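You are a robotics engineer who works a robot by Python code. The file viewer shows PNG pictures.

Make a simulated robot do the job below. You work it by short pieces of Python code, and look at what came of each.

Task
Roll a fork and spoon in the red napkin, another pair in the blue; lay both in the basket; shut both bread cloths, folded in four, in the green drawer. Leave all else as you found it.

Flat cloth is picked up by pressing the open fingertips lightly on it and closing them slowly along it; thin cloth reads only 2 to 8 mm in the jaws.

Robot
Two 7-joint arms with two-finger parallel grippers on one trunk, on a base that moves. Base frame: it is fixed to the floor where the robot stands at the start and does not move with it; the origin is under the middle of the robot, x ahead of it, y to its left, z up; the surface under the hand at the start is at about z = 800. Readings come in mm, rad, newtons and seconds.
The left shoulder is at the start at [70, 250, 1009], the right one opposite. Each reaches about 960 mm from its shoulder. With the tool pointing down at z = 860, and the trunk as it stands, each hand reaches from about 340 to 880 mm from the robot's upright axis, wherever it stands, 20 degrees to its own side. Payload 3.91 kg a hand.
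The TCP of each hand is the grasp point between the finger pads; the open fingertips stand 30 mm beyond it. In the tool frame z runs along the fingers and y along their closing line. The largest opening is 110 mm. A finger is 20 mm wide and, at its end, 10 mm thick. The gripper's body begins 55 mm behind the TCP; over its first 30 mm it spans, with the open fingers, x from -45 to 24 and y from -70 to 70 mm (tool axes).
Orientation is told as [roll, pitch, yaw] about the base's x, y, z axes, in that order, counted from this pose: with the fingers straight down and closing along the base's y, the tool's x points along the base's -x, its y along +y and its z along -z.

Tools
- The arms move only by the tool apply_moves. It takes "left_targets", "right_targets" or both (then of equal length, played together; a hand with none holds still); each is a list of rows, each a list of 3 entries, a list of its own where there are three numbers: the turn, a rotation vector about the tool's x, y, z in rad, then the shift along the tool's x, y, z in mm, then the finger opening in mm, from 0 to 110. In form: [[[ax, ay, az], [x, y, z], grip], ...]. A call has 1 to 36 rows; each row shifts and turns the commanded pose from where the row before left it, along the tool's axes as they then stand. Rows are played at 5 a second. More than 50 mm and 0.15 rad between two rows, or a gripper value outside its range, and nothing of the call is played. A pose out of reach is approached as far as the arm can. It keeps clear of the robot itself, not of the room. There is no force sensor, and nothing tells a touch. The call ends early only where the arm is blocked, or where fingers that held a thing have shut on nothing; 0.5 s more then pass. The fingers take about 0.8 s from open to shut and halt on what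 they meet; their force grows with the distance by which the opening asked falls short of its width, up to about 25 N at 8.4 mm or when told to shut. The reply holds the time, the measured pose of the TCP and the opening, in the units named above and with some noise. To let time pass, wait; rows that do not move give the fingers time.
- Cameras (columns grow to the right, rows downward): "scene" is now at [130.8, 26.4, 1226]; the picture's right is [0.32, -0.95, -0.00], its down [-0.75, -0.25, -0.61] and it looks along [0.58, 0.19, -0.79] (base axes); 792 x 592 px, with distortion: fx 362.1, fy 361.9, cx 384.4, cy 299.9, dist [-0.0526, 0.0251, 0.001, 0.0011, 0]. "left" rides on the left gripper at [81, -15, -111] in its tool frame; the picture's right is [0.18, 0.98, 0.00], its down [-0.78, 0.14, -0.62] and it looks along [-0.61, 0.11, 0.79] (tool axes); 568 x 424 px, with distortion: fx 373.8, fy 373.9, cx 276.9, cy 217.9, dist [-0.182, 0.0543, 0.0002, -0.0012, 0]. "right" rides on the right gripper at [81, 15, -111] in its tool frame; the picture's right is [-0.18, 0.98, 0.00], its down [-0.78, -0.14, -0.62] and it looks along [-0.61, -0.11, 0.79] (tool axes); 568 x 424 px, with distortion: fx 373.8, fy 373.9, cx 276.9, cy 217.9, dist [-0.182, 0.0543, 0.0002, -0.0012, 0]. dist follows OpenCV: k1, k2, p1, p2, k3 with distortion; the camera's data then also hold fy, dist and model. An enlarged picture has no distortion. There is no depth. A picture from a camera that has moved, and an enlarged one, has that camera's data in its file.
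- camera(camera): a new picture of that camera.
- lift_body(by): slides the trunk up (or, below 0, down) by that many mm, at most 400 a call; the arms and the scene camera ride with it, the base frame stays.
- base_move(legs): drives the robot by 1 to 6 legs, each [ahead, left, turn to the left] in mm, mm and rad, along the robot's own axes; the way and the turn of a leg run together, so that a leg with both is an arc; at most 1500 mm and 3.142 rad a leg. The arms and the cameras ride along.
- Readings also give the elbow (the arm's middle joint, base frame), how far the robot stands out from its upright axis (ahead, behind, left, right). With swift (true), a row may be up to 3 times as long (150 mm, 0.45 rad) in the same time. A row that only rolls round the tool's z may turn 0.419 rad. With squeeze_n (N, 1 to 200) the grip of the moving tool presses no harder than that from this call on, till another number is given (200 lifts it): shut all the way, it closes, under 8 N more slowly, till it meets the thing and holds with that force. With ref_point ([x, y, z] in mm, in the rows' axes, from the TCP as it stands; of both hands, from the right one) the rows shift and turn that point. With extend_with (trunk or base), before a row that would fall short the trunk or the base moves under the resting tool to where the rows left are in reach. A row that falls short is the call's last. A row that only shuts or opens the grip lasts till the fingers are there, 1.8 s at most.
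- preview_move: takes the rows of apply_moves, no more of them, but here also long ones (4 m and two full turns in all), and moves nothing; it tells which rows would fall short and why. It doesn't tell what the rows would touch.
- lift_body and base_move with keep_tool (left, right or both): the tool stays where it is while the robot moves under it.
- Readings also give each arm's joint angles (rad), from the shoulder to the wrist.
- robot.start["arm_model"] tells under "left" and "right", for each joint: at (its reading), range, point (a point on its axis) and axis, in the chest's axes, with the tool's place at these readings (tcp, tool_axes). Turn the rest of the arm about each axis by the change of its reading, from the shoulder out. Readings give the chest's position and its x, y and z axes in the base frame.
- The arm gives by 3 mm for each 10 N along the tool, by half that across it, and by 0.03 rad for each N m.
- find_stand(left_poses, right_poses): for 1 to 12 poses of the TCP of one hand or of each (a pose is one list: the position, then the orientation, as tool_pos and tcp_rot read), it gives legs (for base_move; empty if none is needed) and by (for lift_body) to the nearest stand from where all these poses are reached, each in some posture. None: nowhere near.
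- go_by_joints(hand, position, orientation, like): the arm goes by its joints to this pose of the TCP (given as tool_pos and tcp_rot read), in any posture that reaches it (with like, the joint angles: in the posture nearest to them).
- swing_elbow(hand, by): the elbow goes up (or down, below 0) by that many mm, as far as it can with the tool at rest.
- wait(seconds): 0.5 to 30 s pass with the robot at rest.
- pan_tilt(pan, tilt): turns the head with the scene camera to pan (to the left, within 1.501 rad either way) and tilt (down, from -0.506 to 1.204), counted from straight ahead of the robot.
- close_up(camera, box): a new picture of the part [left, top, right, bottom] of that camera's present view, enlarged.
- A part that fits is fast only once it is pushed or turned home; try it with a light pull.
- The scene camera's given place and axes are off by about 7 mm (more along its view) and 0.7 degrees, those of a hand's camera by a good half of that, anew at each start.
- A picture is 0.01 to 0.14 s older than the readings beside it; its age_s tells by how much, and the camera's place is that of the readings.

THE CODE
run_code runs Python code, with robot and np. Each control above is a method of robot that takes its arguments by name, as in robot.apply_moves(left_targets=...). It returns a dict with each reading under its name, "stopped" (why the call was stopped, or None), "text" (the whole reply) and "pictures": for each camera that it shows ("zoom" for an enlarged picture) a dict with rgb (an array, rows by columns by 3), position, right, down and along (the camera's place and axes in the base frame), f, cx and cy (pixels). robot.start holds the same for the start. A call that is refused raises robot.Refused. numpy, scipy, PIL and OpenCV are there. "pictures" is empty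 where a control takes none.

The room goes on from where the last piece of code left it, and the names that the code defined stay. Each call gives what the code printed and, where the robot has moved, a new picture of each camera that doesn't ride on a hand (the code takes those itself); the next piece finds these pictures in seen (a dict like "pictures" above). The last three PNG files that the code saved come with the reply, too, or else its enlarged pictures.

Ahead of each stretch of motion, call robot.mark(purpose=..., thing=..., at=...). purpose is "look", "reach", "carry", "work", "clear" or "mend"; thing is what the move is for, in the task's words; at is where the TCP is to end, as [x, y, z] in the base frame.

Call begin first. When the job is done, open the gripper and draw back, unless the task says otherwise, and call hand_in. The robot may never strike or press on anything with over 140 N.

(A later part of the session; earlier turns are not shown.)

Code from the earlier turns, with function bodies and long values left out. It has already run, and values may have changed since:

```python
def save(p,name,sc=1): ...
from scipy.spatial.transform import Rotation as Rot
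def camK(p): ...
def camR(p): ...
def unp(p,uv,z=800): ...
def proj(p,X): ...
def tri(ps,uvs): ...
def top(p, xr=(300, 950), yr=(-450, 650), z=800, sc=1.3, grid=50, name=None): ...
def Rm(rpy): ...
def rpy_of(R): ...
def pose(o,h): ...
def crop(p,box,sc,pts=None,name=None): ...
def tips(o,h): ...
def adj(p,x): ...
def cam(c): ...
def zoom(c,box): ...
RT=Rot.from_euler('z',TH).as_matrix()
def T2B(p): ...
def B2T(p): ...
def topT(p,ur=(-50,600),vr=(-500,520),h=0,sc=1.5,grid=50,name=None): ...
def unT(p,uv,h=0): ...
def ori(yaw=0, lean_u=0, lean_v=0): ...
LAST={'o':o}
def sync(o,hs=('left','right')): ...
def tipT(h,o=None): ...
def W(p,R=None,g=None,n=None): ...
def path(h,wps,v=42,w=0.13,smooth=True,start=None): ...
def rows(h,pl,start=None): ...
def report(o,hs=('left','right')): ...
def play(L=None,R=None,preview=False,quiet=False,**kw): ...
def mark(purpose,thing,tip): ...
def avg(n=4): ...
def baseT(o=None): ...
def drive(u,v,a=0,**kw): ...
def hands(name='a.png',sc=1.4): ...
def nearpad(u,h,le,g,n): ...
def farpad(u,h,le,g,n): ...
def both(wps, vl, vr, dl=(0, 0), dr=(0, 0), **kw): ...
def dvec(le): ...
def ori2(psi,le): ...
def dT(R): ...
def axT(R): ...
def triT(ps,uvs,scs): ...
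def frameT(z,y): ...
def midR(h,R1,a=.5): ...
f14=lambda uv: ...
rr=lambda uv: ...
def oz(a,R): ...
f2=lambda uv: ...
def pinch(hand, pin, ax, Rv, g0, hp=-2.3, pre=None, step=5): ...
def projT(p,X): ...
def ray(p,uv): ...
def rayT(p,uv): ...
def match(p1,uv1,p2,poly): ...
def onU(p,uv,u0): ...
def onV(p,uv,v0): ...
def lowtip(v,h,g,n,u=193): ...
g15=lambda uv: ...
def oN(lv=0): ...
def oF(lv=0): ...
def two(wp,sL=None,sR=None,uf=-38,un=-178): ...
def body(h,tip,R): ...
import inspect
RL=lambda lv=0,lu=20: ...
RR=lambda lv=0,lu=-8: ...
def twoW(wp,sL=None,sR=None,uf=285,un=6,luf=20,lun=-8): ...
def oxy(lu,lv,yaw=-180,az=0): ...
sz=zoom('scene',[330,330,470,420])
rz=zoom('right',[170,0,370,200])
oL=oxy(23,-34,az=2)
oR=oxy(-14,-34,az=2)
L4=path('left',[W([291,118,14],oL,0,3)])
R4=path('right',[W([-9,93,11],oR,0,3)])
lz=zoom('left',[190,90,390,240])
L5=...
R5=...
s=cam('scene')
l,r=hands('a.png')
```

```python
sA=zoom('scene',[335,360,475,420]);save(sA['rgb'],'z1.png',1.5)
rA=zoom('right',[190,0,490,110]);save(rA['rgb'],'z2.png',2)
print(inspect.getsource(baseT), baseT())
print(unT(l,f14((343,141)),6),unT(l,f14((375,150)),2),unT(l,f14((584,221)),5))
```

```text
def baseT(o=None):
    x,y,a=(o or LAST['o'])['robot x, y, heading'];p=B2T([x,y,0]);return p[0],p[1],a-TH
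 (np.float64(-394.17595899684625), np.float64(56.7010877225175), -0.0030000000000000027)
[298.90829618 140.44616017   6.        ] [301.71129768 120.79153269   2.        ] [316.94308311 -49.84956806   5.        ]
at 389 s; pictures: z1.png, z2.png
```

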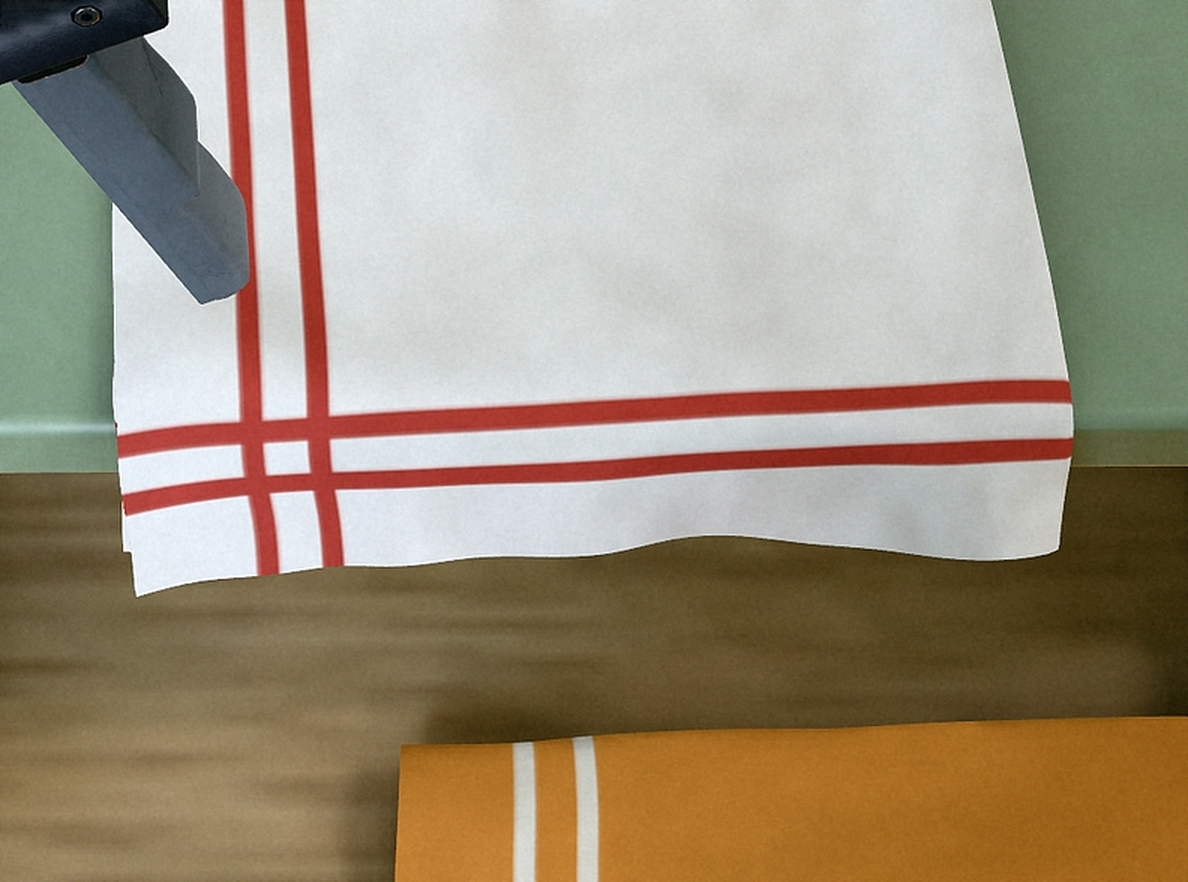

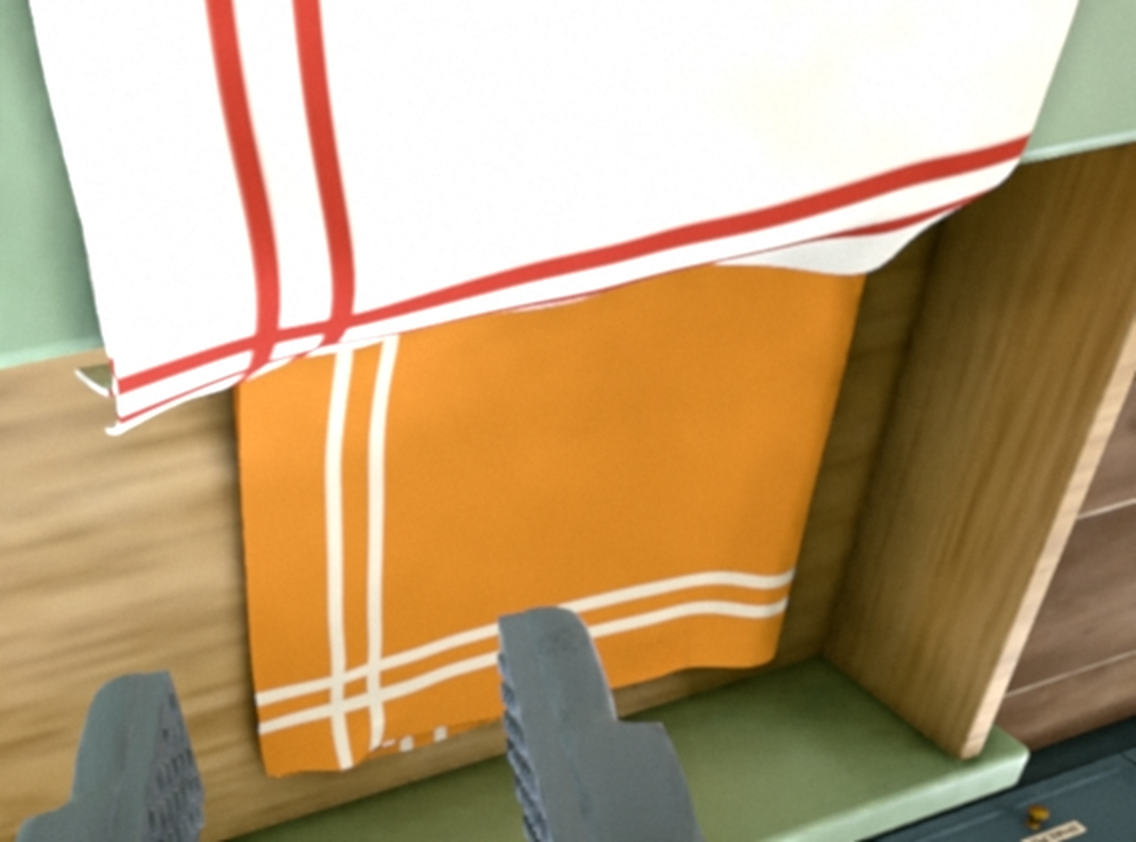

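```python
print(B2T(rA['position']))
print('top corner',triT([sA,rA],[(136,597),(109,434)],[1.5,2]))
print('low corner',triT([sA,rA],[(123,551),(76,370)],[1.5,2]))
print('s2 left',triT([sA,rA],[(118,447),(119,386)],[1.5,2]))
print('s1 left',triT([sA,rA],[(124,505),(119,419)],[1.5,2]))
print('cross22',triT([sA,rA],[(318,428),(341,323)],[1.5,2]))
print('s2 right',triT([sA,rA],[(1070,392),(1028,145)],[1.5,2]))
for uv in ((0,436),(1150,432)): print('edge S',unT(sA,g15(uv),0))
for uv in ((0,362),(1130,142)): print('edge R',unT(rA,f2(uv),0))
print(unT(rA,f2((865,274)),-12),unT(sA,g15((985,561)),-12),unT(sA,g15((1058,549)),-15))
```

```text
[ 90.3990782  161.04303549 210.7361523 ]
top corner (array([-18.4, 109.2, -31.7]), array([1.6, 1.6]))
low corner (array([ -6.5, 112.8, -36.2]), array([1.5, 1.5]))
s2 left (array([  2.2, 112. ,  -3.6]), array([1.6, 1.6]))
s1 left (array([ -6.9, 111. , -11.6]), array([1.7, 1.7]))
cross22 (array([ 5.8, 70.8, -2.6]), array([1.4, 1.4]))
s2 right (array([ 13.7, -85.2,  -4.5]), array([1.9, 1.9]))
edge S [  3.59222723 134.44476483   0.        ]
edge S [   4.44781683 -100.70039056    0.        ]
edge R [ 10.89601521 133.13126129   0.        ]
edge R [  11.08682562 -106.59835553    0.        ]
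[-10.22084661 -55.2877992  -12.        ] [-18.03584429 -66.10716703 -12.        ] [-14.27541926 -81.92272307 -15.        ]
at 389 s; pictures: none, as the robot has not moved
```

```python
def spl(lean,s): return ori(-90,lean)@Rot.from_euler('y',s,degrees=True).as_matrix()
print(dT(spl(70,10)),dT(spl(70,-10)))
sgn=1 if dT(spl(70,10))[1]<0 else -1
fL=lambda lean,s=10: spl(lean,sgn*s)
fR=lambda lean,s=10: spl(lean,-sgn*s)
print(dT(fL(70)),dT(fR(70)))
L6=path('left',[W([262,85,45],ori(-180,6,-4),66,4),W([262,68,14],ori(-180,0,0),70,2),W([262,68,-1.0],ori(-180),70,2),W([262,68,-1.0],None,70,1),W([274,63,-1.0],ori(-182),70,3),W([274,63,-1.0],None,70,1),W([272,65,25],ori(-178,3),68,2)])
R6=path('right',[W([40,50,100],midR('right',fR(66),.5),46,7),W([110,-15,70],fR(66),52,8)])
print(len(L6),len(R6));play(L6,R6,preview=True)
```

```text
[ 0.92541658  0.17364818 -0.33682409] [ 0.92541658 -0.17364818 -0.33682409]
[ 0.92541658 -0.17364818 -0.33682409] [ 0.92541658  0.17364818 -0.33682409]
15 15
15 rows {'left': (np.float64(26.2), np.float64(0.154)), 'right': (np.float64(16.0), np.float64(0.13))} right hand would fall short: row 15 (row 15: joint 3, 5 at its end (1 is at the shoulder); short by 14.0 mm and 0.087 rad; another posture of the arm reaches the last pose; with extend_with the robot looks for a place from which the rows are in reach)
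at 389 s; pictures: scene
```

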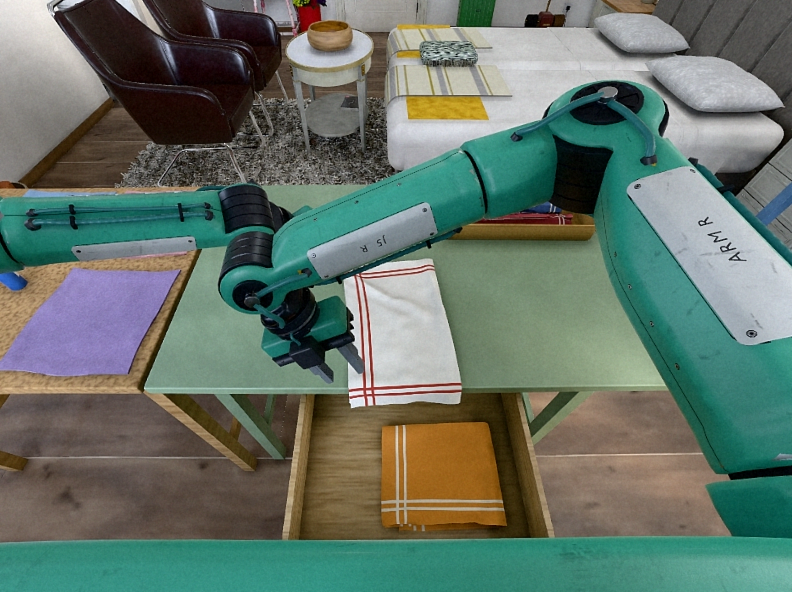

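```python
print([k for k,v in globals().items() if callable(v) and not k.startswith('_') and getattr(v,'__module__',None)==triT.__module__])
def pv(h,wps):
    p=path(h,wps);o=robot.preview_move(**{h+'_targets':rows(h,[p[i] for i in list(range(len(p)-1,-1,-max(1,int(np.ceil(len(p)/36)))))[::-1]])});return o['text']
for dv in (0,60,-40):
  for lean,s_ in ((68,10),(68,0),(60,10),(60,0)):
    R_=fR(lean,s_)
    print(dv,lean,s_,pv('right',[W([110,-68+dv,90],midR('right',R_,.6)),W([130,-68+dv,20],R_),W([167,-68+dv,-15],R_)])[:170])
```

```text
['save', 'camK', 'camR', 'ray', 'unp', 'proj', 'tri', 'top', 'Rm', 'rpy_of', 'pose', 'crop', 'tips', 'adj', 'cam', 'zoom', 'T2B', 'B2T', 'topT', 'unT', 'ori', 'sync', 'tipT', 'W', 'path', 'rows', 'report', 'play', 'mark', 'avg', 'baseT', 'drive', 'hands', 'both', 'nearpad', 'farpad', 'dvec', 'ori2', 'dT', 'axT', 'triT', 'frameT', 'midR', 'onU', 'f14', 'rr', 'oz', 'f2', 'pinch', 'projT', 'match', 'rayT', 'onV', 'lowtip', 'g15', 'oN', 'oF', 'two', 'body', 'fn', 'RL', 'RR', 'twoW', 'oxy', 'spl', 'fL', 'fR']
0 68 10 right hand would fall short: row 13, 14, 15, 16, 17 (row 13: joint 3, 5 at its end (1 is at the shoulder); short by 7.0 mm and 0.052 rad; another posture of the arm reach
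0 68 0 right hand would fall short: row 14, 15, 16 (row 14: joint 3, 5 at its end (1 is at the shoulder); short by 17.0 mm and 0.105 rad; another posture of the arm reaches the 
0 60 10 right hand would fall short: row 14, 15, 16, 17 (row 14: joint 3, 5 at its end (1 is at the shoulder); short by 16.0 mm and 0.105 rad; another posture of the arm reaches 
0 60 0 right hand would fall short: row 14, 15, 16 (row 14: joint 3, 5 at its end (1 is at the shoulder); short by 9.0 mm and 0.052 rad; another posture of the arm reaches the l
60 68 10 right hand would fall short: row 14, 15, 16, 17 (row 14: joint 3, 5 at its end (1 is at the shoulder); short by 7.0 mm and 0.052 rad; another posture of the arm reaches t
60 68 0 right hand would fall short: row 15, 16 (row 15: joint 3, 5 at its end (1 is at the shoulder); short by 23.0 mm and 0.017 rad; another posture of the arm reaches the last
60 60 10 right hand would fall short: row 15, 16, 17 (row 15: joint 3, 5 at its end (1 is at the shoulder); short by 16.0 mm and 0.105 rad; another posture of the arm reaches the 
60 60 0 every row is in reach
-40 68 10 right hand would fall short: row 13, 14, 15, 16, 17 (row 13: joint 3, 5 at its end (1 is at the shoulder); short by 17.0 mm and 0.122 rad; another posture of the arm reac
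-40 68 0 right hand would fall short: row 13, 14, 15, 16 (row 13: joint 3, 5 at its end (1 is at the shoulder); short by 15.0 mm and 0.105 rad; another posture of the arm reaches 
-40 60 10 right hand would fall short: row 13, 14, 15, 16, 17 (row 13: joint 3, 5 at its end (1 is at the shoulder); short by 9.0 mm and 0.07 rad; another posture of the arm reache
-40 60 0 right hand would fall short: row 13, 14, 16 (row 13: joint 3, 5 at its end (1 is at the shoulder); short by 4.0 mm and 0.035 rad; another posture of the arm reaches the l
at 389 s; pictures: scene
```

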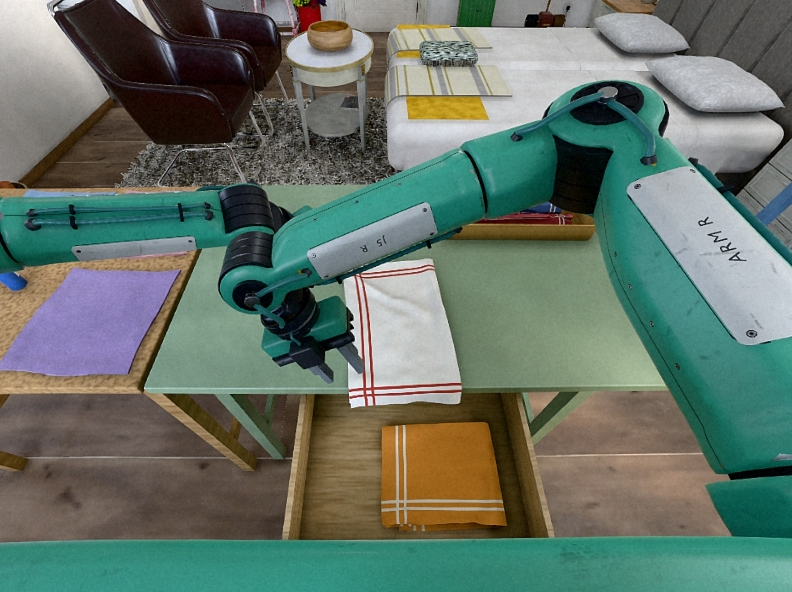

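```python
am=robot.start['arm_model']
print(am['right'].keys() if isinstance(am['right'],dict) else type(am['right']))
print(am['right'])
o=LAST['o'];print({k:v for k,v in o.items() if k not in('text','pictures')})
```

```text
dict_keys(['at', 'range', 'point', 'axis', 'slides', 'tcp', 'tool_axes'])
{'at': [1.79228, 0.50527, -1.57045, 1.43484, -1.39277, 1.69925, -2.20557], 'range': [[-1.15192, 2.96706], [-0.40143, 2.56563], [-2.56563, 2.56563], [0.03491, 2.51327], [-2.86234, 2.86234], [-2.00713, 2.00713], [-3.00197, 3.00197]], 'point': [[66.0, -175.1, 0.5], [66.0, -250.7, 0.4], [168.3, -308.8, 23.8], [416.6, -426.9, 80.7], [501.2, -344.0, 100.2], [647.9, -142.4, 134.1], [648.2, -142.2, 79.1]], 'axis': [[0.0, -1.0, -0.0007], [0.2235, 0.0007, -0.9747], [0.8529, -0.4841, 0.1953], [-0.2237, -0.001, 0.9747], [0.5829, 0.8013, 0.1346], [-0.8084, 0.5886, -0.0032], [0.0065, 0.0034, -1.0]], 'slides': [False, False, False, False, False, False, False], 'tcp': [649.1, -141.7, -55.9], 'tool_axes': [[-1.0, -0.0054, -0.0065], [-0.0054, 1.0, 0.0034], [0.0065, 0.0034, -1.0]]}
{'stopped': None, 'time_s': 389.2, 'left_tool_pos': [597.8, 284.1, 909.1], 'left_tcp_rot': [0.565, 0.382, -2.618], 'left_width': 39.7, 'left_joint angles': [1.55, 0.74, -1.833, 1.876, 1.005, -0.766, -1.447], 'left_elbow': [292.1, 637.9, 1157.1], 'right_tool_pos': [353.1, 205.7, 917.8], 'right_tcp_rot': [0.375, -0.145, -2.932], 'right_width': 40.3, 'right_joint angles': [1.674, -0.054, -1.852, 1.775, -1.344, 1.627, 1.663], 'right_elbow': [461.9, -62.0, 1204.0], "left joints allow a turn about the tool's z of": [2.269, -5.585], "right joints allow a turn about the tool's z of": [1.396, -4.538], 'trunk travel left (down, up)': [-603.0, 337.0], 'robot x, y, heading': [-27.6, 94.9, 0.114], 'stands out': [670.0, 290.0, 590.0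, 310.0], 'chest position': [-21.2, 94.2, 1167.9], 'chest axes': [[0.9934, 0.1149, -0.0038], [-0.1149, 0.9934, -0.0012], [0.0036, 0.0017, 1.0]], 'head pan, tilt': [0.002, 0.901]}
at 389 s; pictures: none, as the robot has not moved
```

```python
from scipy.optimize import least_squares
def FK(h,q):
    m=am[h];Rr=np.eye(3);t=np.zeros(3);pts=[]
    for i in range(7):
        a=np.array(m['axis'][i]);p=np.array(m['point'][i])
        pts.append(Rr@p+t)
        Ri=Rot.from_rotvec(a/np.linalg.norm(a)*(q[i]-m['at'][i])).as_matrix()
        t=Rr@(p-Ri@p)+t;Rr=Rr@Ri
    return Rr@np.array(m['tcp'])+t,Rr@np.array(m['tool_axes']).T,np.array(pts)
ch=B2T(o['chest position']);print(ch)
P_,R_,_=FK('right',o['right_joint angles']);print(P_+ch+30*R_[:,2],tipT('right'))
def IK3(h,tip,R,chest,q0,j3):
    Rt=RT.T@R;pt=np.array(tip,float)-30*Rt[:,2]-chest
    def f(x):
        q=np.r_[x[:2],j3,x[2:]];P,Rr,_=FK(h,q)
        return np.r_[(P-pt)/200,Rot.from_matrix(Rr@Rt.T).as_rotvec()]
    r_=least_squares(f,np.r_[q0[:2],q0[3:]]);q=np.r_[r_.x[:2],j3,r_.x[2:]]
    return q,r_.cost,FK(h,q)[2][3]+chest
for hc,bv in ((368,-3),(268,-3),(268,-60),(200,-3)):
    print('chest h',hc,'base v',bv)
    q=np.array([1.2,0.3,-1.8,2.0,-2.8,1.0,0.5])
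    for j3 in (-1.2,-1.6,-2.0,-2.3,-2.55):
        q,c,e=IK3('right',[5,-68,-10],fR(68),np.array([-550,bv,hc]),q,j3);print(q.round(2),round(c,5),e.round())
```

```text
[-387.90142712   55.25878063  367.9       ]
[ -8.19059211 110.91644596  93.86919582] [ -5. 110.  90.]
chest h 368 base v -3
[ 0.45  0.57 -1.2   2.03 -3.63  1.13 -0.22] 0.0 [-327. -453.   59.]
[ 0.79  0.62 -1.6   2.03 -3.57  1.27  0.09] 0.0 [-243. -469.  131.]
[ 1.14  0.55 -2.    2.03 -3.47  1.38  0.39] 0.0 [-169. -447.  214.]
[ 1.38  0.4  -2.3   2.03 -3.36  1.46  0.66] 0.0 [-119. -397.  287.]
[ 1.57  0.2  -2.55  2.03 -3.22  1.5   0.96] 0.0 [ -89. -321.  354.]
chest h 268 base v -3
[ 0.62  0.59 -1.2   2.22 -3.42  1.33 -0.31] 0.0 [-277. -459.   -6.]
[ 0.99  0.64 -1.6   2.22 -3.35  1.41  0.02] 0.0 [-205. -476.   87.]
[ 1.37  0.57 -2.    2.22 -3.26  1.47  0.36] 0.0 [-145. -453.  191.]
[ 1.64  0.41 -2.3   2.22 -3.16  1.49  0.67] 0.0 [-111. -399.  282.]
[ 1.86  0.17 -2.55  2.22 -3.05  1.47  1.01] 0.0 [ -99. -310.  365.]
chest h 268 base v -60
[ 0.6   0.41 -1.2   2.14 -3.48  1.39 -0.37] 0.0 [-265. -455.  -34.]
[ 0.99  0.48 -1.6   2.14 -3.35  1.5   0.01] 0.0 [-178. -476.   70.]
[ 1.39  0.39 -2.    2.14 -3.18  1.54  0.39] 0.0 [-115. -447.  192.]
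[ 1.68  0.21 -2.3   2.14 -3.03  1.53  0.75] 0.0 [ -91. -379.  298.]
[ 1.91 -0.07 -2.55  2.14 -2.87  1.45  1.13] 0.0 [-104. -274.  389.]
chest h 200 base v -3
[ 0.79  0.58 -1.2   2.31 -3.26  1.47 -0.33] 0.0 [-235. -458.  -37.]
[ 1.17  0.64 -1.6   2.31 -3.17  1.5   0.02] 0.0 [-177. -476.   72.]
[ 1.56  0.56 -2.    2.31 -3.08  1.49  0.37] 0.0 [-136. -452.  190.]
[ 1.85  0.4  -2.3   2.31 -2.99  1.46  0.7 ] 0.0 [-120. -394.  292.]
[ 2.08  0.13 -2.55  2.31 -2.92  1.39  1.07] 0.0 [-130. -296.  382.]
at 389 s; pictures: none, as the robot has not moved
```

```python
print(am['left']['range'])
def best(h,tip,R,chest,q0):
    out=[];q=np.array(q0,float);rg=np.array(am[h]['range'])
    for j3 in (-1.8,-2.0,-2.2,-2.35,-2.5):
        q,c,e=IK3(h,tip,R,np.array(chest,float),q,j3)
        if c<1e-6: out.append((np.minimum(q-rg[:,0],rg[:,1]-q)[[0,1,3,4,5,6]].min(),q.round(2),e.round()))
    return max(out,key=lambda x:x[0]) if out else None
for hc in (368,290,220):
  for bu in (-550,-630,-700):
    for lean,s_ in ((58,10),(64,10),(64,20)):
        a=best('right',[5,-68,-10],fR(lean,s_),[bu,12,hc],[1.2,0.3,-1.8,2.0,-2.8,1.0,0.5])
        b=best('left',[5,92,-10],fL(lean,s_),[bu,12,hc],[1.2,0.3,-1.8,2.0,2.8,-1.0,0.5])
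        print(hc,bu,lean,s_,'R',round(a[0],2),a[1],'L',round(b[0],2),b[1])
```

```text
[[-1.15192, 2.96706], [-0.40143, 2.56563], [-2.56563, 2.56563], [0.03491, 2.51327], [-2.86234, 2.86234], [-2.00713, 2.00713], [-3.00197, 3.00197]]
368 -550 58 10 R -0.26 [ 1.63  0.3  -2.5   2.08 -3.12  1.31  0.89] L 0.43 [ 1.05  0.65 -1.8   2.08 -0.13 -1.27  0.2 ]
368 -550 64 10 R -0.36 [ 1.57  0.3  -2.5   2.07 -3.22  1.42  0.88] L 0.45 [ 1.    0.64 -1.8   2.07 -0.29 -1.29  0.23]
368 -550 64 20 R -0.59 [ 1.55  0.42 -2.5   2.07 -3.45  1.24  0.88] L 0.44 [ 1.    0.74 -1.8   2.07 -0.36 -1.03  0.26]
368 -630 58 10 R -0.22 [ 1.67  0.28 -2.5   1.89 -3.08  1.09  0.88] L 0.63 [ 1.15  0.6  -1.8   1.89 -0.02 -1.1   0.2 ]
368 -630 64 10 R -0.32 [ 1.62  0.28 -2.5   1.88 -3.18  1.2   0.9 ] L 0.64 [ 1.1   0.6  -1.8   1.88 -0.19 -1.13  0.25]
368 -630 64 20 R -0.55 [ 1.1   0.68 -1.8   1.87 -3.41  0.88  0.29] L 0.64 [ 1.1   0.68 -1.8   1.87 -0.27 -0.88  0.29]
368 -700 58 10 R -0.18 [ 1.68  0.25 -2.5   1.69 -3.04  0.9   0.87] L 0.83 [ 1.21  0.54 -1.8   1.69  0.06 -0.95  0.18]
368 -700 64 10 R -0.29 [ 1.63  0.25 -2.5   1.68 -3.15  1.01  0.91] L 0.83 [ 1.17  0.54 -1.8   1.68 -0.12 -0.98  0.25]
368 -700 64 20 R -0.48 [ 1.17  0.61 -1.8   1.68 -3.35  0.74  0.3 ] L 0.84 [ 1.17  0.61 -1.8   1.68 -0.21 -0.73  0.3 ]
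290 -550 58 10 R -0.12 [ 1.85  0.29 -2.5   2.21 -2.98  1.28  0.91] L 0.3 [ 1.23  0.67 -1.8   2.22  0.05 -1.35  0.18]
290 -550 64 10 R -0.22 [ 1.78  0.29 -2.5   2.21 -3.09  1.4   0.9 ] L 0.3 [ 1.17  0.67 -1.8   2.21 -0.12 -1.38  0.19]
290 -550 64 20 R -0.45 [ 1.16  0.77 -1.8   2.21 -3.32  1.11  0.2 ] L 0.3 [ 1.16  0.77 -1.8   2.22 -0.18 -1.11  0.2 ]
290 -630 58 10 R -0.09 [ 1.87  0.29 -2.5   2.01 -2.95  1.06  0.86] L 0.5 [ 1.31  0.63 -1.8   2.01  0.14 -1.16  0.16]
290 -630 64 10 R -0.2 [ 1.81  0.29 -2.5   2.01 -3.06  1.18  0.89] L 0.5 [ 1.26  0.63 -1.8   2.01 -0.03 -1.19  0.19]
290 -630 64 20 R -0.36 [ 1.26  0.72 -1.8   2.01 -3.22  0.94  0.21] L 0.5 [ 1.26  0.72 -1.8   2.01 -0.08 -0.94  0.21]
290 -700 58 10 R -0.05 [ 1.66  0.46 -2.2   1.8  -2.91  0.94  0.48] L 0.71 [ 1.36  0.58 -1.8   1.81  0.21 -1.01  0.12]
290 -700 64 10 R -0.18 [ 1.81  0.27 -2.5   1.81 -3.04  0.99  0.87] L 0.7 [ 1.31  0.58 -1.8   1.81  0.04 -1.03  0.18]
290 -700 64 20 R -0.29 [ 1.31  0.65 -1.8   1.81 -3.16  0.79  0.2 ] L 0.71 [ 1.31  0.66 -1.8   1.81 -0.02 -0.79  0.2 ]
220 -550 58 10 R 0.02 [ 2.07  0.27 -2.5   2.3  -2.84  1.19  0.93] L 0.21 [ 1.42  0.67 -1.8   2.3   0.23 -1.4   0.19]
220 -550 64 10 R -0.08 [ 2.    0.27 -2.5   2.31 -2.95  1.34  0.94] L 0.21 [ 1.35  0.67 -1.8   2.31  0.06 -1.43  0.19]
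220 -550 64 20 R -0.27 [ 1.34  0.78 -1.8   2.31 -3.13  1.16  0.17] L 0.2 [ 1.34  0.79 -1.8   2.31  0.01 -1.16  0.17]
220 -630 58 10 R 0.05 [ 1.82  0.51 -2.2   2.08 -2.81  1.1   0.48] L 0.43 [ 1.47  0.65 -1.8   2.09  0.3  -1.2   0.13]
220 -630 64 10 R -0.08 [ 2.    0.3  -2.5   2.1  -2.94  1.12  0.88] L 0.42 [ 1.42  0.65 -1.8   2.1   0.14 -1.23  0.16]
220 -630 64 20 R -0.19 [ 1.41  0.74 -1.8   2.1  -3.05  0.98  0.16] L 0.41 [ 1.41  0.74 -1.8   2.1   0.09 -0.97  0.16]
220 -700 58 10 R 0.1 [ 1.81  0.47 -2.2   1.88 -2.76  0.93  0.42] L 0.64 [ 1.5   0.6  -1.8   1.88  0.37 -1.04  0.07]
220 -700 64 10 R -0.06 [ 1.88  0.39 -2.35  1.89 -2.92  0.98  0.65] L 0.62 [ 1.46  0.6  -1.8   1.89  0.19 -1.07  0.13]
220 -700 64 20 R -0.12 [ 1.45  0.68 -1.8   1.89 -2.98  0.82  0.13] L 0.62 [ 1.45  0.68 -1.8   1.89  0.16 -0.82  0.13]
at 389 s; pictures: none, as the robot has not moved
```

```python
def gR(lean,s=0): return ori(90,lean)@Rot.from_euler('y',s,degrees=True).as_matrix()
print(dT(gR(68,6)))
chest2=np.array([-550,12,368.])
for tip,R_ in (([-55,-68,55],gR(62,6)),([5,-68,-10],gR(68,6)),([100,-68,330],gR(10,6)),([-195,-127,215],gR(0,6)),([-15,-127,30],gR(0,6)),([-158,-127,-85],gR(18,6))):
    print(tip,best('right',tip,R_,chest2,[1.1,0.6,-1.8,1.9,0.3,-1.15,0.25]))
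for tip,R_ in (([-55,92,55],fL(62,6)),([5,92,-10],fL(68,6)),([100,92,330],fL(10,6)),([-195,33,215],fL(0,6)),([-15,33,30],fL(0,6)),([-158,33,-85],fL(18,6))):
    print(tip,best('left',tip,R_,chest2,[1.1,0.6,-1.8,1.9,0.3,-1.15,0.25]))
q1,_,_=IK3('right',[-55,-68,55],gR(62,6),chest2,[1.1,0.6,-1.8,1.9,0.0,-1.15,0.25],-1.75)
def sim(q0,q1):
    for a in np.linspace(0,1,7):
        q=(1-a)*q0+a*q1;P,R_,pts=FK('right',q);tip=P+chest2+30*R_[:,2]
        b=body('right',tip,RT@R_);print(q.round(2),tip.round(),'wrist',(pts[5]+chest2).round(),'low',min(v[2] for v in b.values()))
Rs_=ori(-180,5,45)
q0,c,_=IK3('right',[-40,-40,95],Rs_,chest2,[1.67,0.5,-1.85,1.78,-1.34,0.8,1.66],-1.75);print(c)
sim(q0,q1)
```

```text
[ 0.92210464 -0.10452846 -0.37255446]
[-55, -68, 55] (np.float64(0.2683153286317066), array([ 1.79, -0.01, -2.5 ,  2.24,  0.5 , -1.69,  1.1 ]), array([ -90., -224.,  441.]))
[5, -68, -10] (np.float64(0.34073079697909203), array([ 0.97,  0.48, -1.8 ,  1.98, -0.29, -1.67,  0.22]), array([-186., -405.,  159.]))
[100, -68, 330] (np.float64(0.6348915529934215), array([ 2.29,  0.23, -2.2 ,  1.44,  2.13, -1.31, -0.63]), array([-180., -316.,  618.]))
[-195, -127, 215] (np.float64(0.13624169131388575), array([ 2.01,  0.66, -1.8 ,  2.38,  1.86, -1.46,  0.08]), array([-185., -467.,  506.]))
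[-15, -127, 30] (np.float64(0.6854863738280244), array([ 1.65,  0.53, -2.  ,  1.83,  1.51, -1.28, -0.28]), array([-131., -426.,  390.]))
[-158, -127, -85] (np.float64(0.29858865807879553), array([ 1.02,  0.66, -1.8 ,  2.21,  0.57, -1.56,  0.14]), array([-206., -467.,  193.]))
[-55, 92, 55] (np.float64(0.20320014906979988), array([ 1.06,  0.62, -1.8 ,  2.31, -0.17, -1.6 ,  0.17]), array([-192.,  479.,  201.]))
[5, 92, -10] (np.float64(0.4722180009839385), array([ 0.96,  0.6 , -1.8 ,  2.04, -0.37, -1.4 ,  0.23]), array([-206.,  472.,  172.]))
[100, 92, 330] (np.float64(0.7258544765947934), array([ 2.16,  0.41, -2.  ,  1.49,  2.05, -1.28, -0.63]), array([-170.,  403.,  573.]))
[-195, 33, 215] (np.float64(0.237862348728211), array([ 2.63,  0.1 , -2.35,  2.28,  2.5 , -0.58, -0.34]), array([-278.,  287.,  711.]))
[-15, 33, 30] (np.float64(0.7672623453512901), array([ 1.5 ,  0.41, -1.8 ,  1.75,  1.49, -1.23, -0.22]), array([-110.,  402.,  339.]))
[-158, 33, -85] (np.float64(0.3910874178663728), array([ 1.03,  0.45, -1.8 ,  2.12,  0.58, -1.42,  0.22]), array([-170.,  418.,  176.]))
1.109623463426778e-30
[ 1.44  0.84 -1.75  2.01 -1.41  0.63  0.95] [-40. -40.  95.] wrist [ -53. -196.  250.] low 103.0
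[ 1.37  0.78 -1.75  2.05 -1.19  0.21  0.81] [-53.  39. 143.] wrist [ -79. -164.  224.] low 108.0
[ 1.3   0.72 -1.75  2.09 -0.98 -0.21  0.67] [-39.  73. 185.] wrist [-109. -135.  202.] low 121.0
[ 1.23  0.66 -1.75  2.13 -0.77 -0.63  0.54] [-11.  69. 194.] wrist [-141. -108.  184.] low 118.0
[ 1.16  0.6  -1.75  2.17 -0.56 -1.04  0.4 ] [  7.  37. 164.] wrist [-176.  -84.  171.] low 93.0
[ 1.09  0.55 -1.75  2.2  -0.34 -1.46  0.27] [ -5. -11. 108.] wrist [-212.  -63.  162.] low 58.0
[ 1.02  0.49 -1.75  2.24 -0.13 -1.88  0.13] [-55. -68.  55.] wrist [-248.  -45.  158.] low 32.0
at 389 s; pictures: none, as the robot has not moved
```

```python
chest2=np.array([-614,12,368.])
q1,_,_=IK3('right',[-60,-70,55],gR(62,5),chest2,[1.1,0.6,-1.8,1.9,0.0,-1.15,0.25],-1.8)
q0,c,_=IK3('right',[-40,-130,110],Rs_,chest2,[1.67,0.5,-1.85,1.78,-1.34,0.8,1.66],-1.75);print(c)
sim(q0,q1)
L6=path('left',[W([262,85,45],ori(-180,6,-4),66,5),W([262,68,14],ori(-180,0,0),70,2),W([262,68,-1.0],ori(-180),70,2),W([262,68,-1.0],None,70,1),W([274,63,-1.0],ori(-182),70,3),W([274,63,-1.0],None,70,1),W([272,65,25],ori(-178,3),68,2),W([185,200,85],fL(55,5),52,13)])
R6=path('right',[W([60,0,110],ori(-178,0,5),46,10),W([186,-85,110],Rs_,52,19)])
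print(len(L6),len(R6));play(L6,R6,preview=True)
```

```text
1.1791135989859192e-25
[ 1.5   0.94 -1.75  1.81 -1.05  0.76  0.52] [ -40. -130.  110.] wrist [ -53. -286.  265.] low 118.0
[ 1.44  0.87 -1.76  1.86 -0.87  0.35  0.46] [-25. -46. 139.] wrist [ -74. -237.  237.] low 112.0
[ 1.39  0.8  -1.77  1.92 -0.7  -0.06  0.41] [ -6.   1. 162.] wrist [-101. -191.  212.] low 112.0
[ 1.33  0.72 -1.78  1.97 -0.53 -0.47  0.36] [ 12.  13. 163.] wrist [-134. -149.  192.] low 103.0
[ 1.27  0.65 -1.78  2.03 -0.35 -0.89  0.31] [ 15.   0. 137.] wrist [-171. -112.  175.] low 80.0
[ 1.22  0.58 -1.79  2.08 -0.18 -1.3   0.25] [ -8. -30.  95.] wrist [-211.  -79.  164.] low 53.0
[ 1.16  0.5  -1.8   2.13 -0.01 -1.71  0.2 ] [-60. -70.  55.] wrist [-254.  -51.  158.] low 32.0
29 29
29 rows {'left': (np.float64(20.8), np.float64(0.131)), 'right': (np.float64(16.1), np.float64(0.049))} every row is in reach
at 389 s; pictures: scene
```

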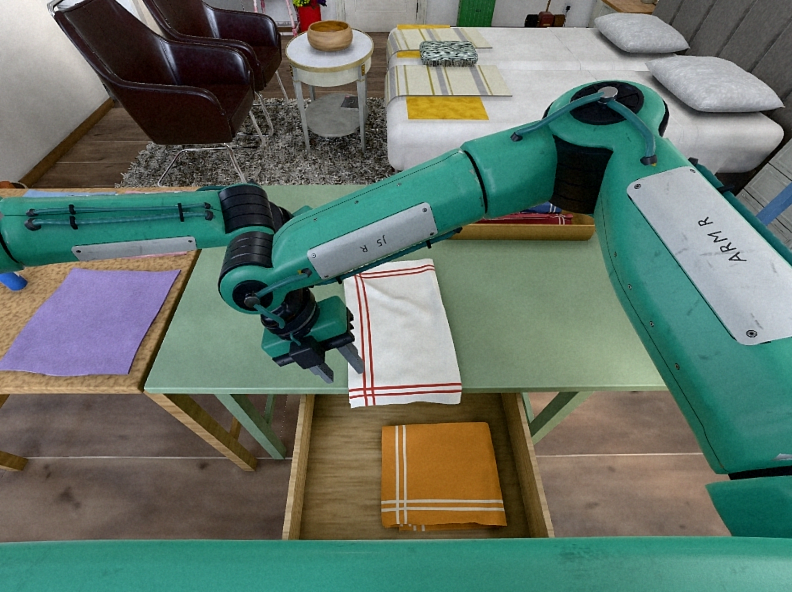

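```python
mark('work','white bread cloth',[274,63,-1])
o=play(L6[:16],R6[:16])
sB=zoom('scene',[335,360,475,420]);save(sB['rgb'],'z1.png',1.5)
l,r=hands('a.png')
```

```text
left tip [271.   65.5  25.4] err [-1.   0.5  0.4] rerr [-0.     0.    -0.005] w 67.2 q [1.58, 0.21, -1.91, 1.31, 1.62, -1.22, -2.01]
right tip [ 98.6 -37.9 110.3] err [-0.8  0.6  0.3] rerr [-0.002 -0.003 -0.003] w 46.4 q [1.6, 0.75, -1.73, 2.08, -1.58, 1.13, 1.29]
t 393.8 stopped None
at 394 s; pictures: scene, z1.png, a.png
```

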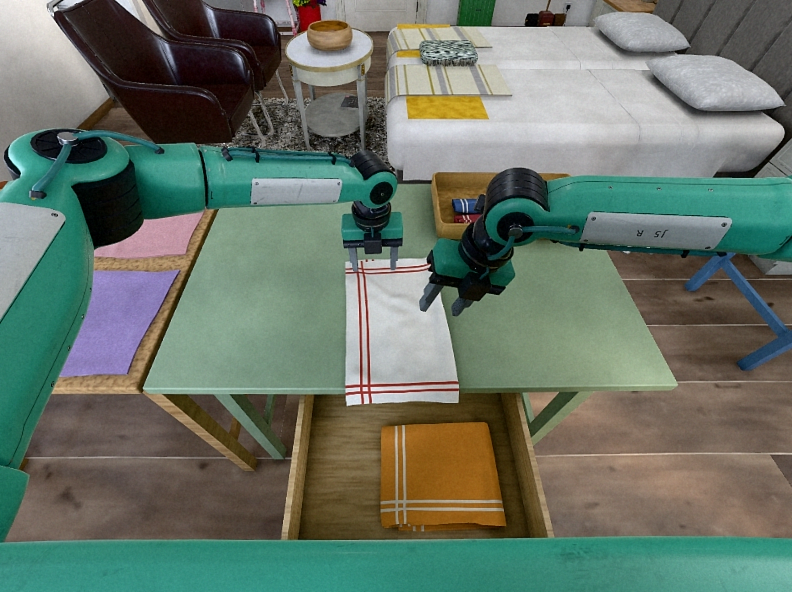

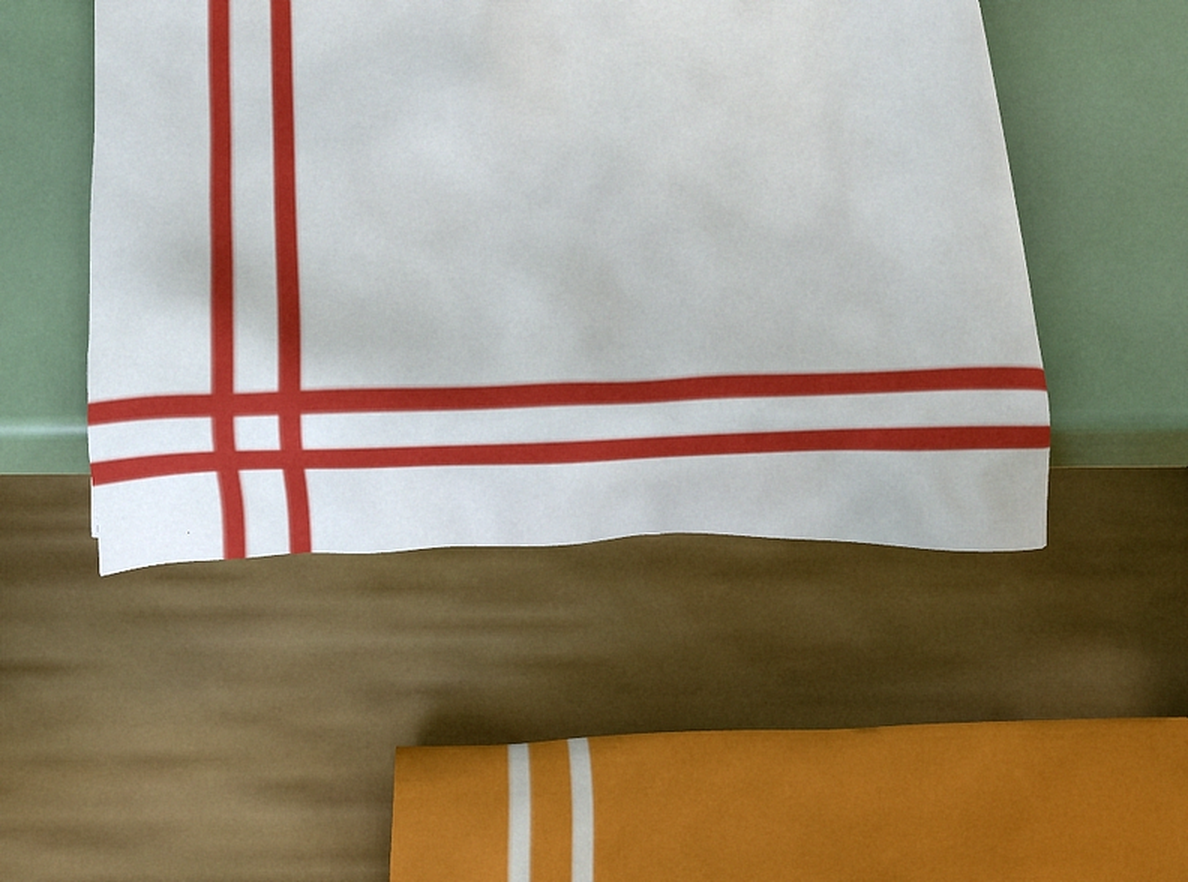

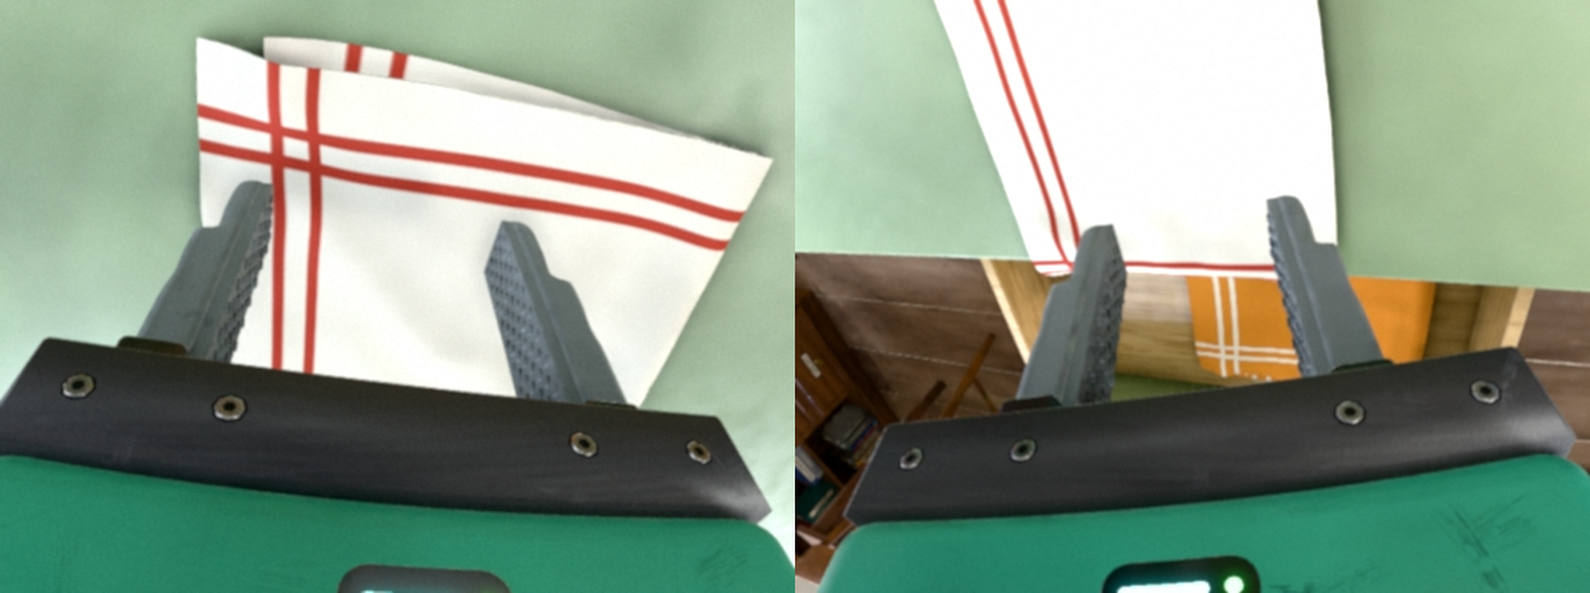

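```python
mark('reach','white bread cloth',[-41,155,85])
o=play(L6[16:],R6[16:])
o=drive(-620,12,0)
s=cam('scene');save(s['rgb'],'s.png',1.5)
l,r=hands('a.png')
```

```text
left tip [184.4 201.2  85.8] err [-0.6  1.2  0.8] rerr [ 0.    -0.001  0.   ] w 51.2 q [1.31, 0.81, -1.78, 2.26, 0.18, -1.32, 0.12]
right tip [184.6 -84.4 110.4] err [-1.4  0.6  0.4] rerr [-0.004  0.002 -0.004] w 52.2 q [1.35, 0.95, -1.55, 1.83, -1.18, 0.84, 0.61]
t 396.9 stopped None
leg [-2.25856e+02 -4.50280e+01  3.00000e-03] -> [-616.14     5.763    0.   ] None
left tip [-41.7 156.9  85.6] err [0. 0. 0.] rerr [0. 0. 0.] w 51.2 q [1.31, 0.81, -1.78, 2.25, 0.18, -1.32, 0.12]
right tip [ -41.1 -128.5  110.3] err [0. 0. 0.] rerr [0. 0. 0.] w 52.2 q [1.36, 0.95, -1.55, 1.83, -1.18, 0.84, 0.61]
t 399.2 stopped None
at 399 s; pictures: scene, s.png, a.png
```

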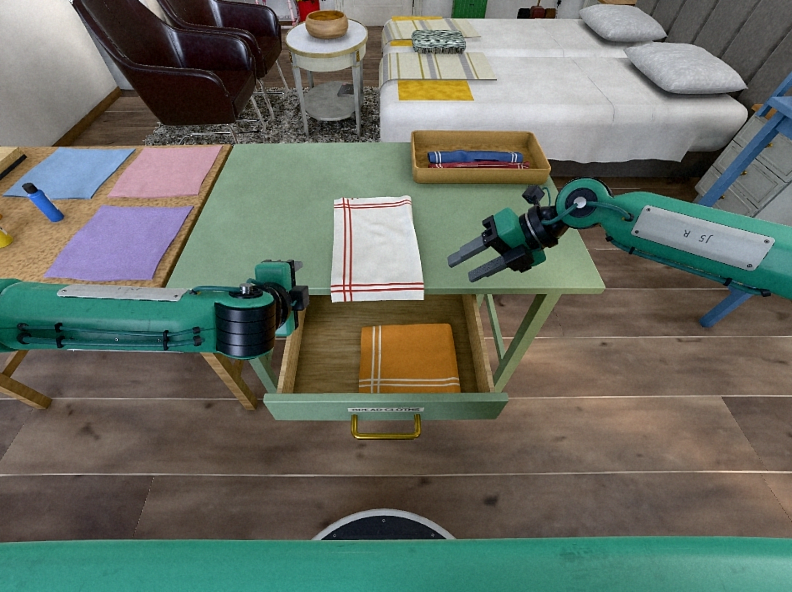

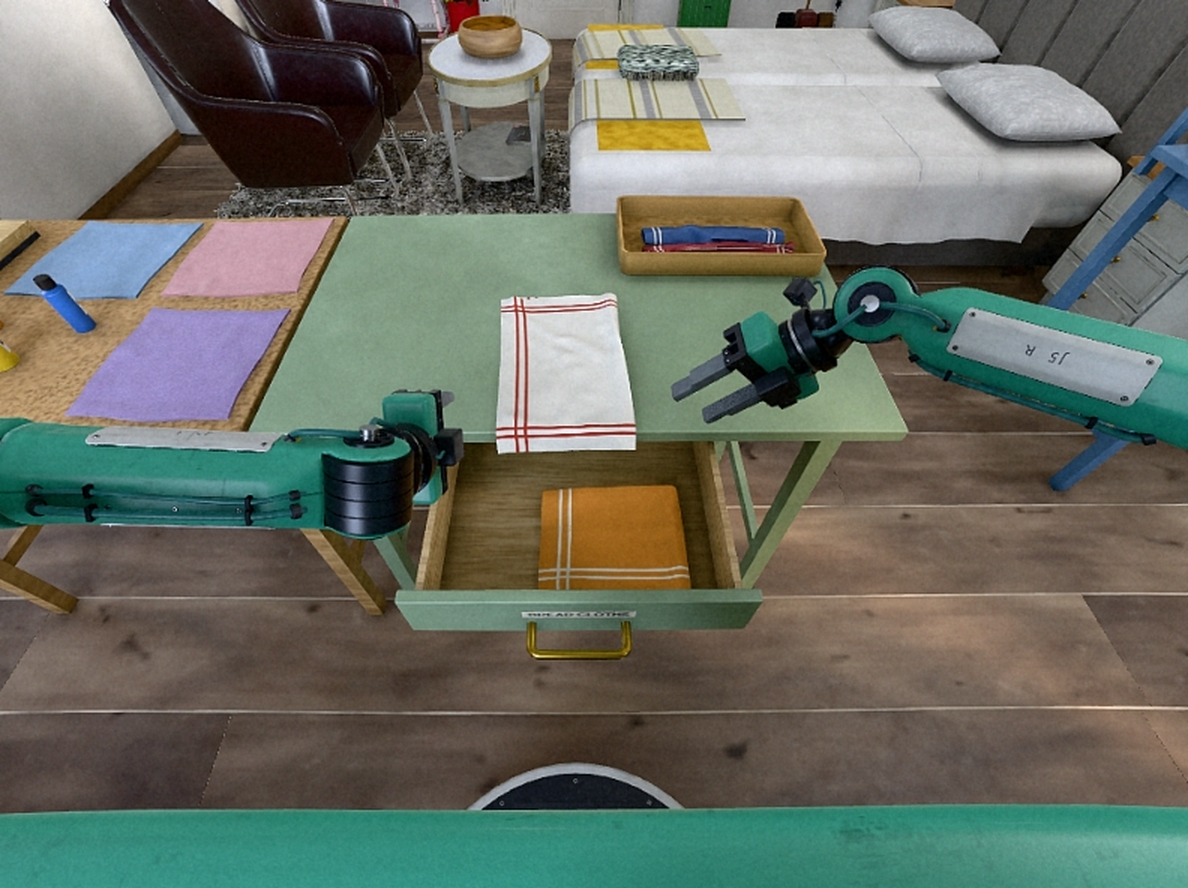

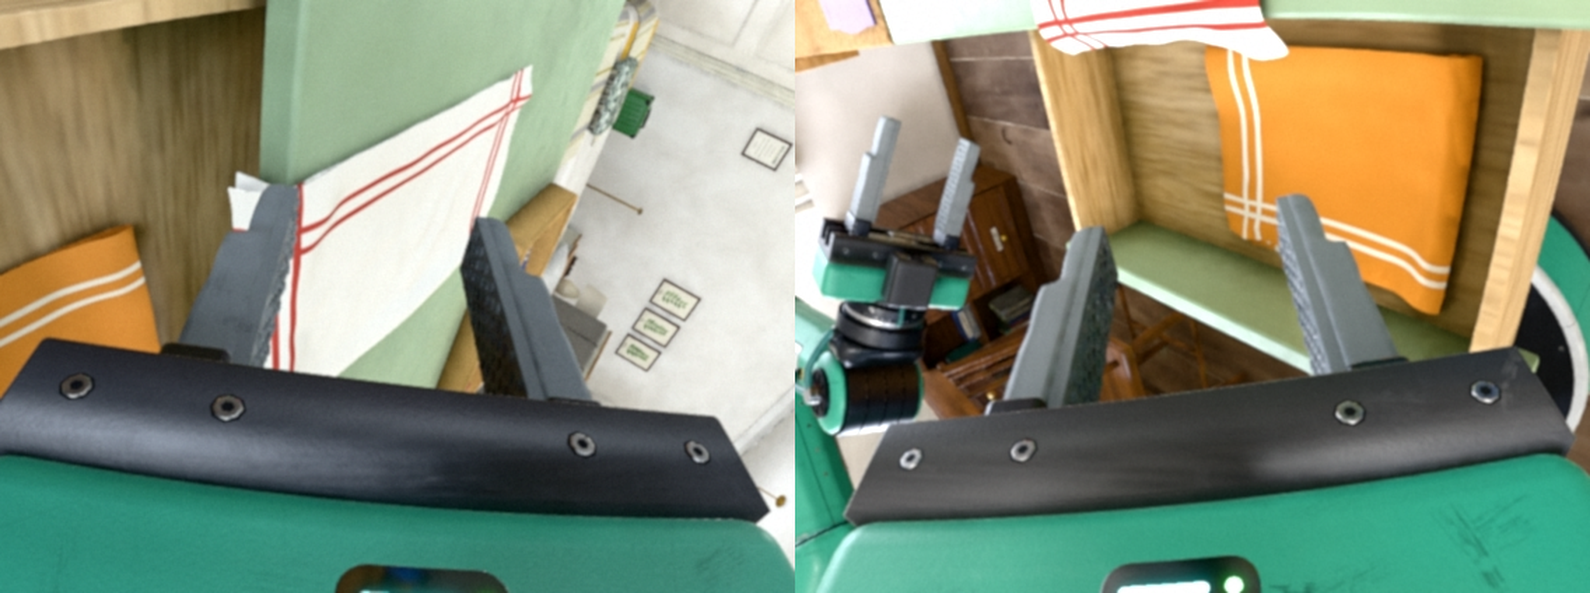

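```python
lC=zoom('left',[130,80,290,200]);save(lC['rgb'],'z1.png',1.6)
rC=zoom('right',[150,0,390,90]);save(rC['rgb'],'z2.png',2)
sC=zoom('scene',[320,260,440,320]);save(sC['rgb'],'z3.png',1.5)
print(LAST['o']['chest position'],B2T(LAST['o']['chest position']))
```

```text
[-240.4, 21.5, 1168.1] [-614.08933049    8.64373618  368.1       ]
at 399 s; pictures: z1.png, z2.png, z3.png
```

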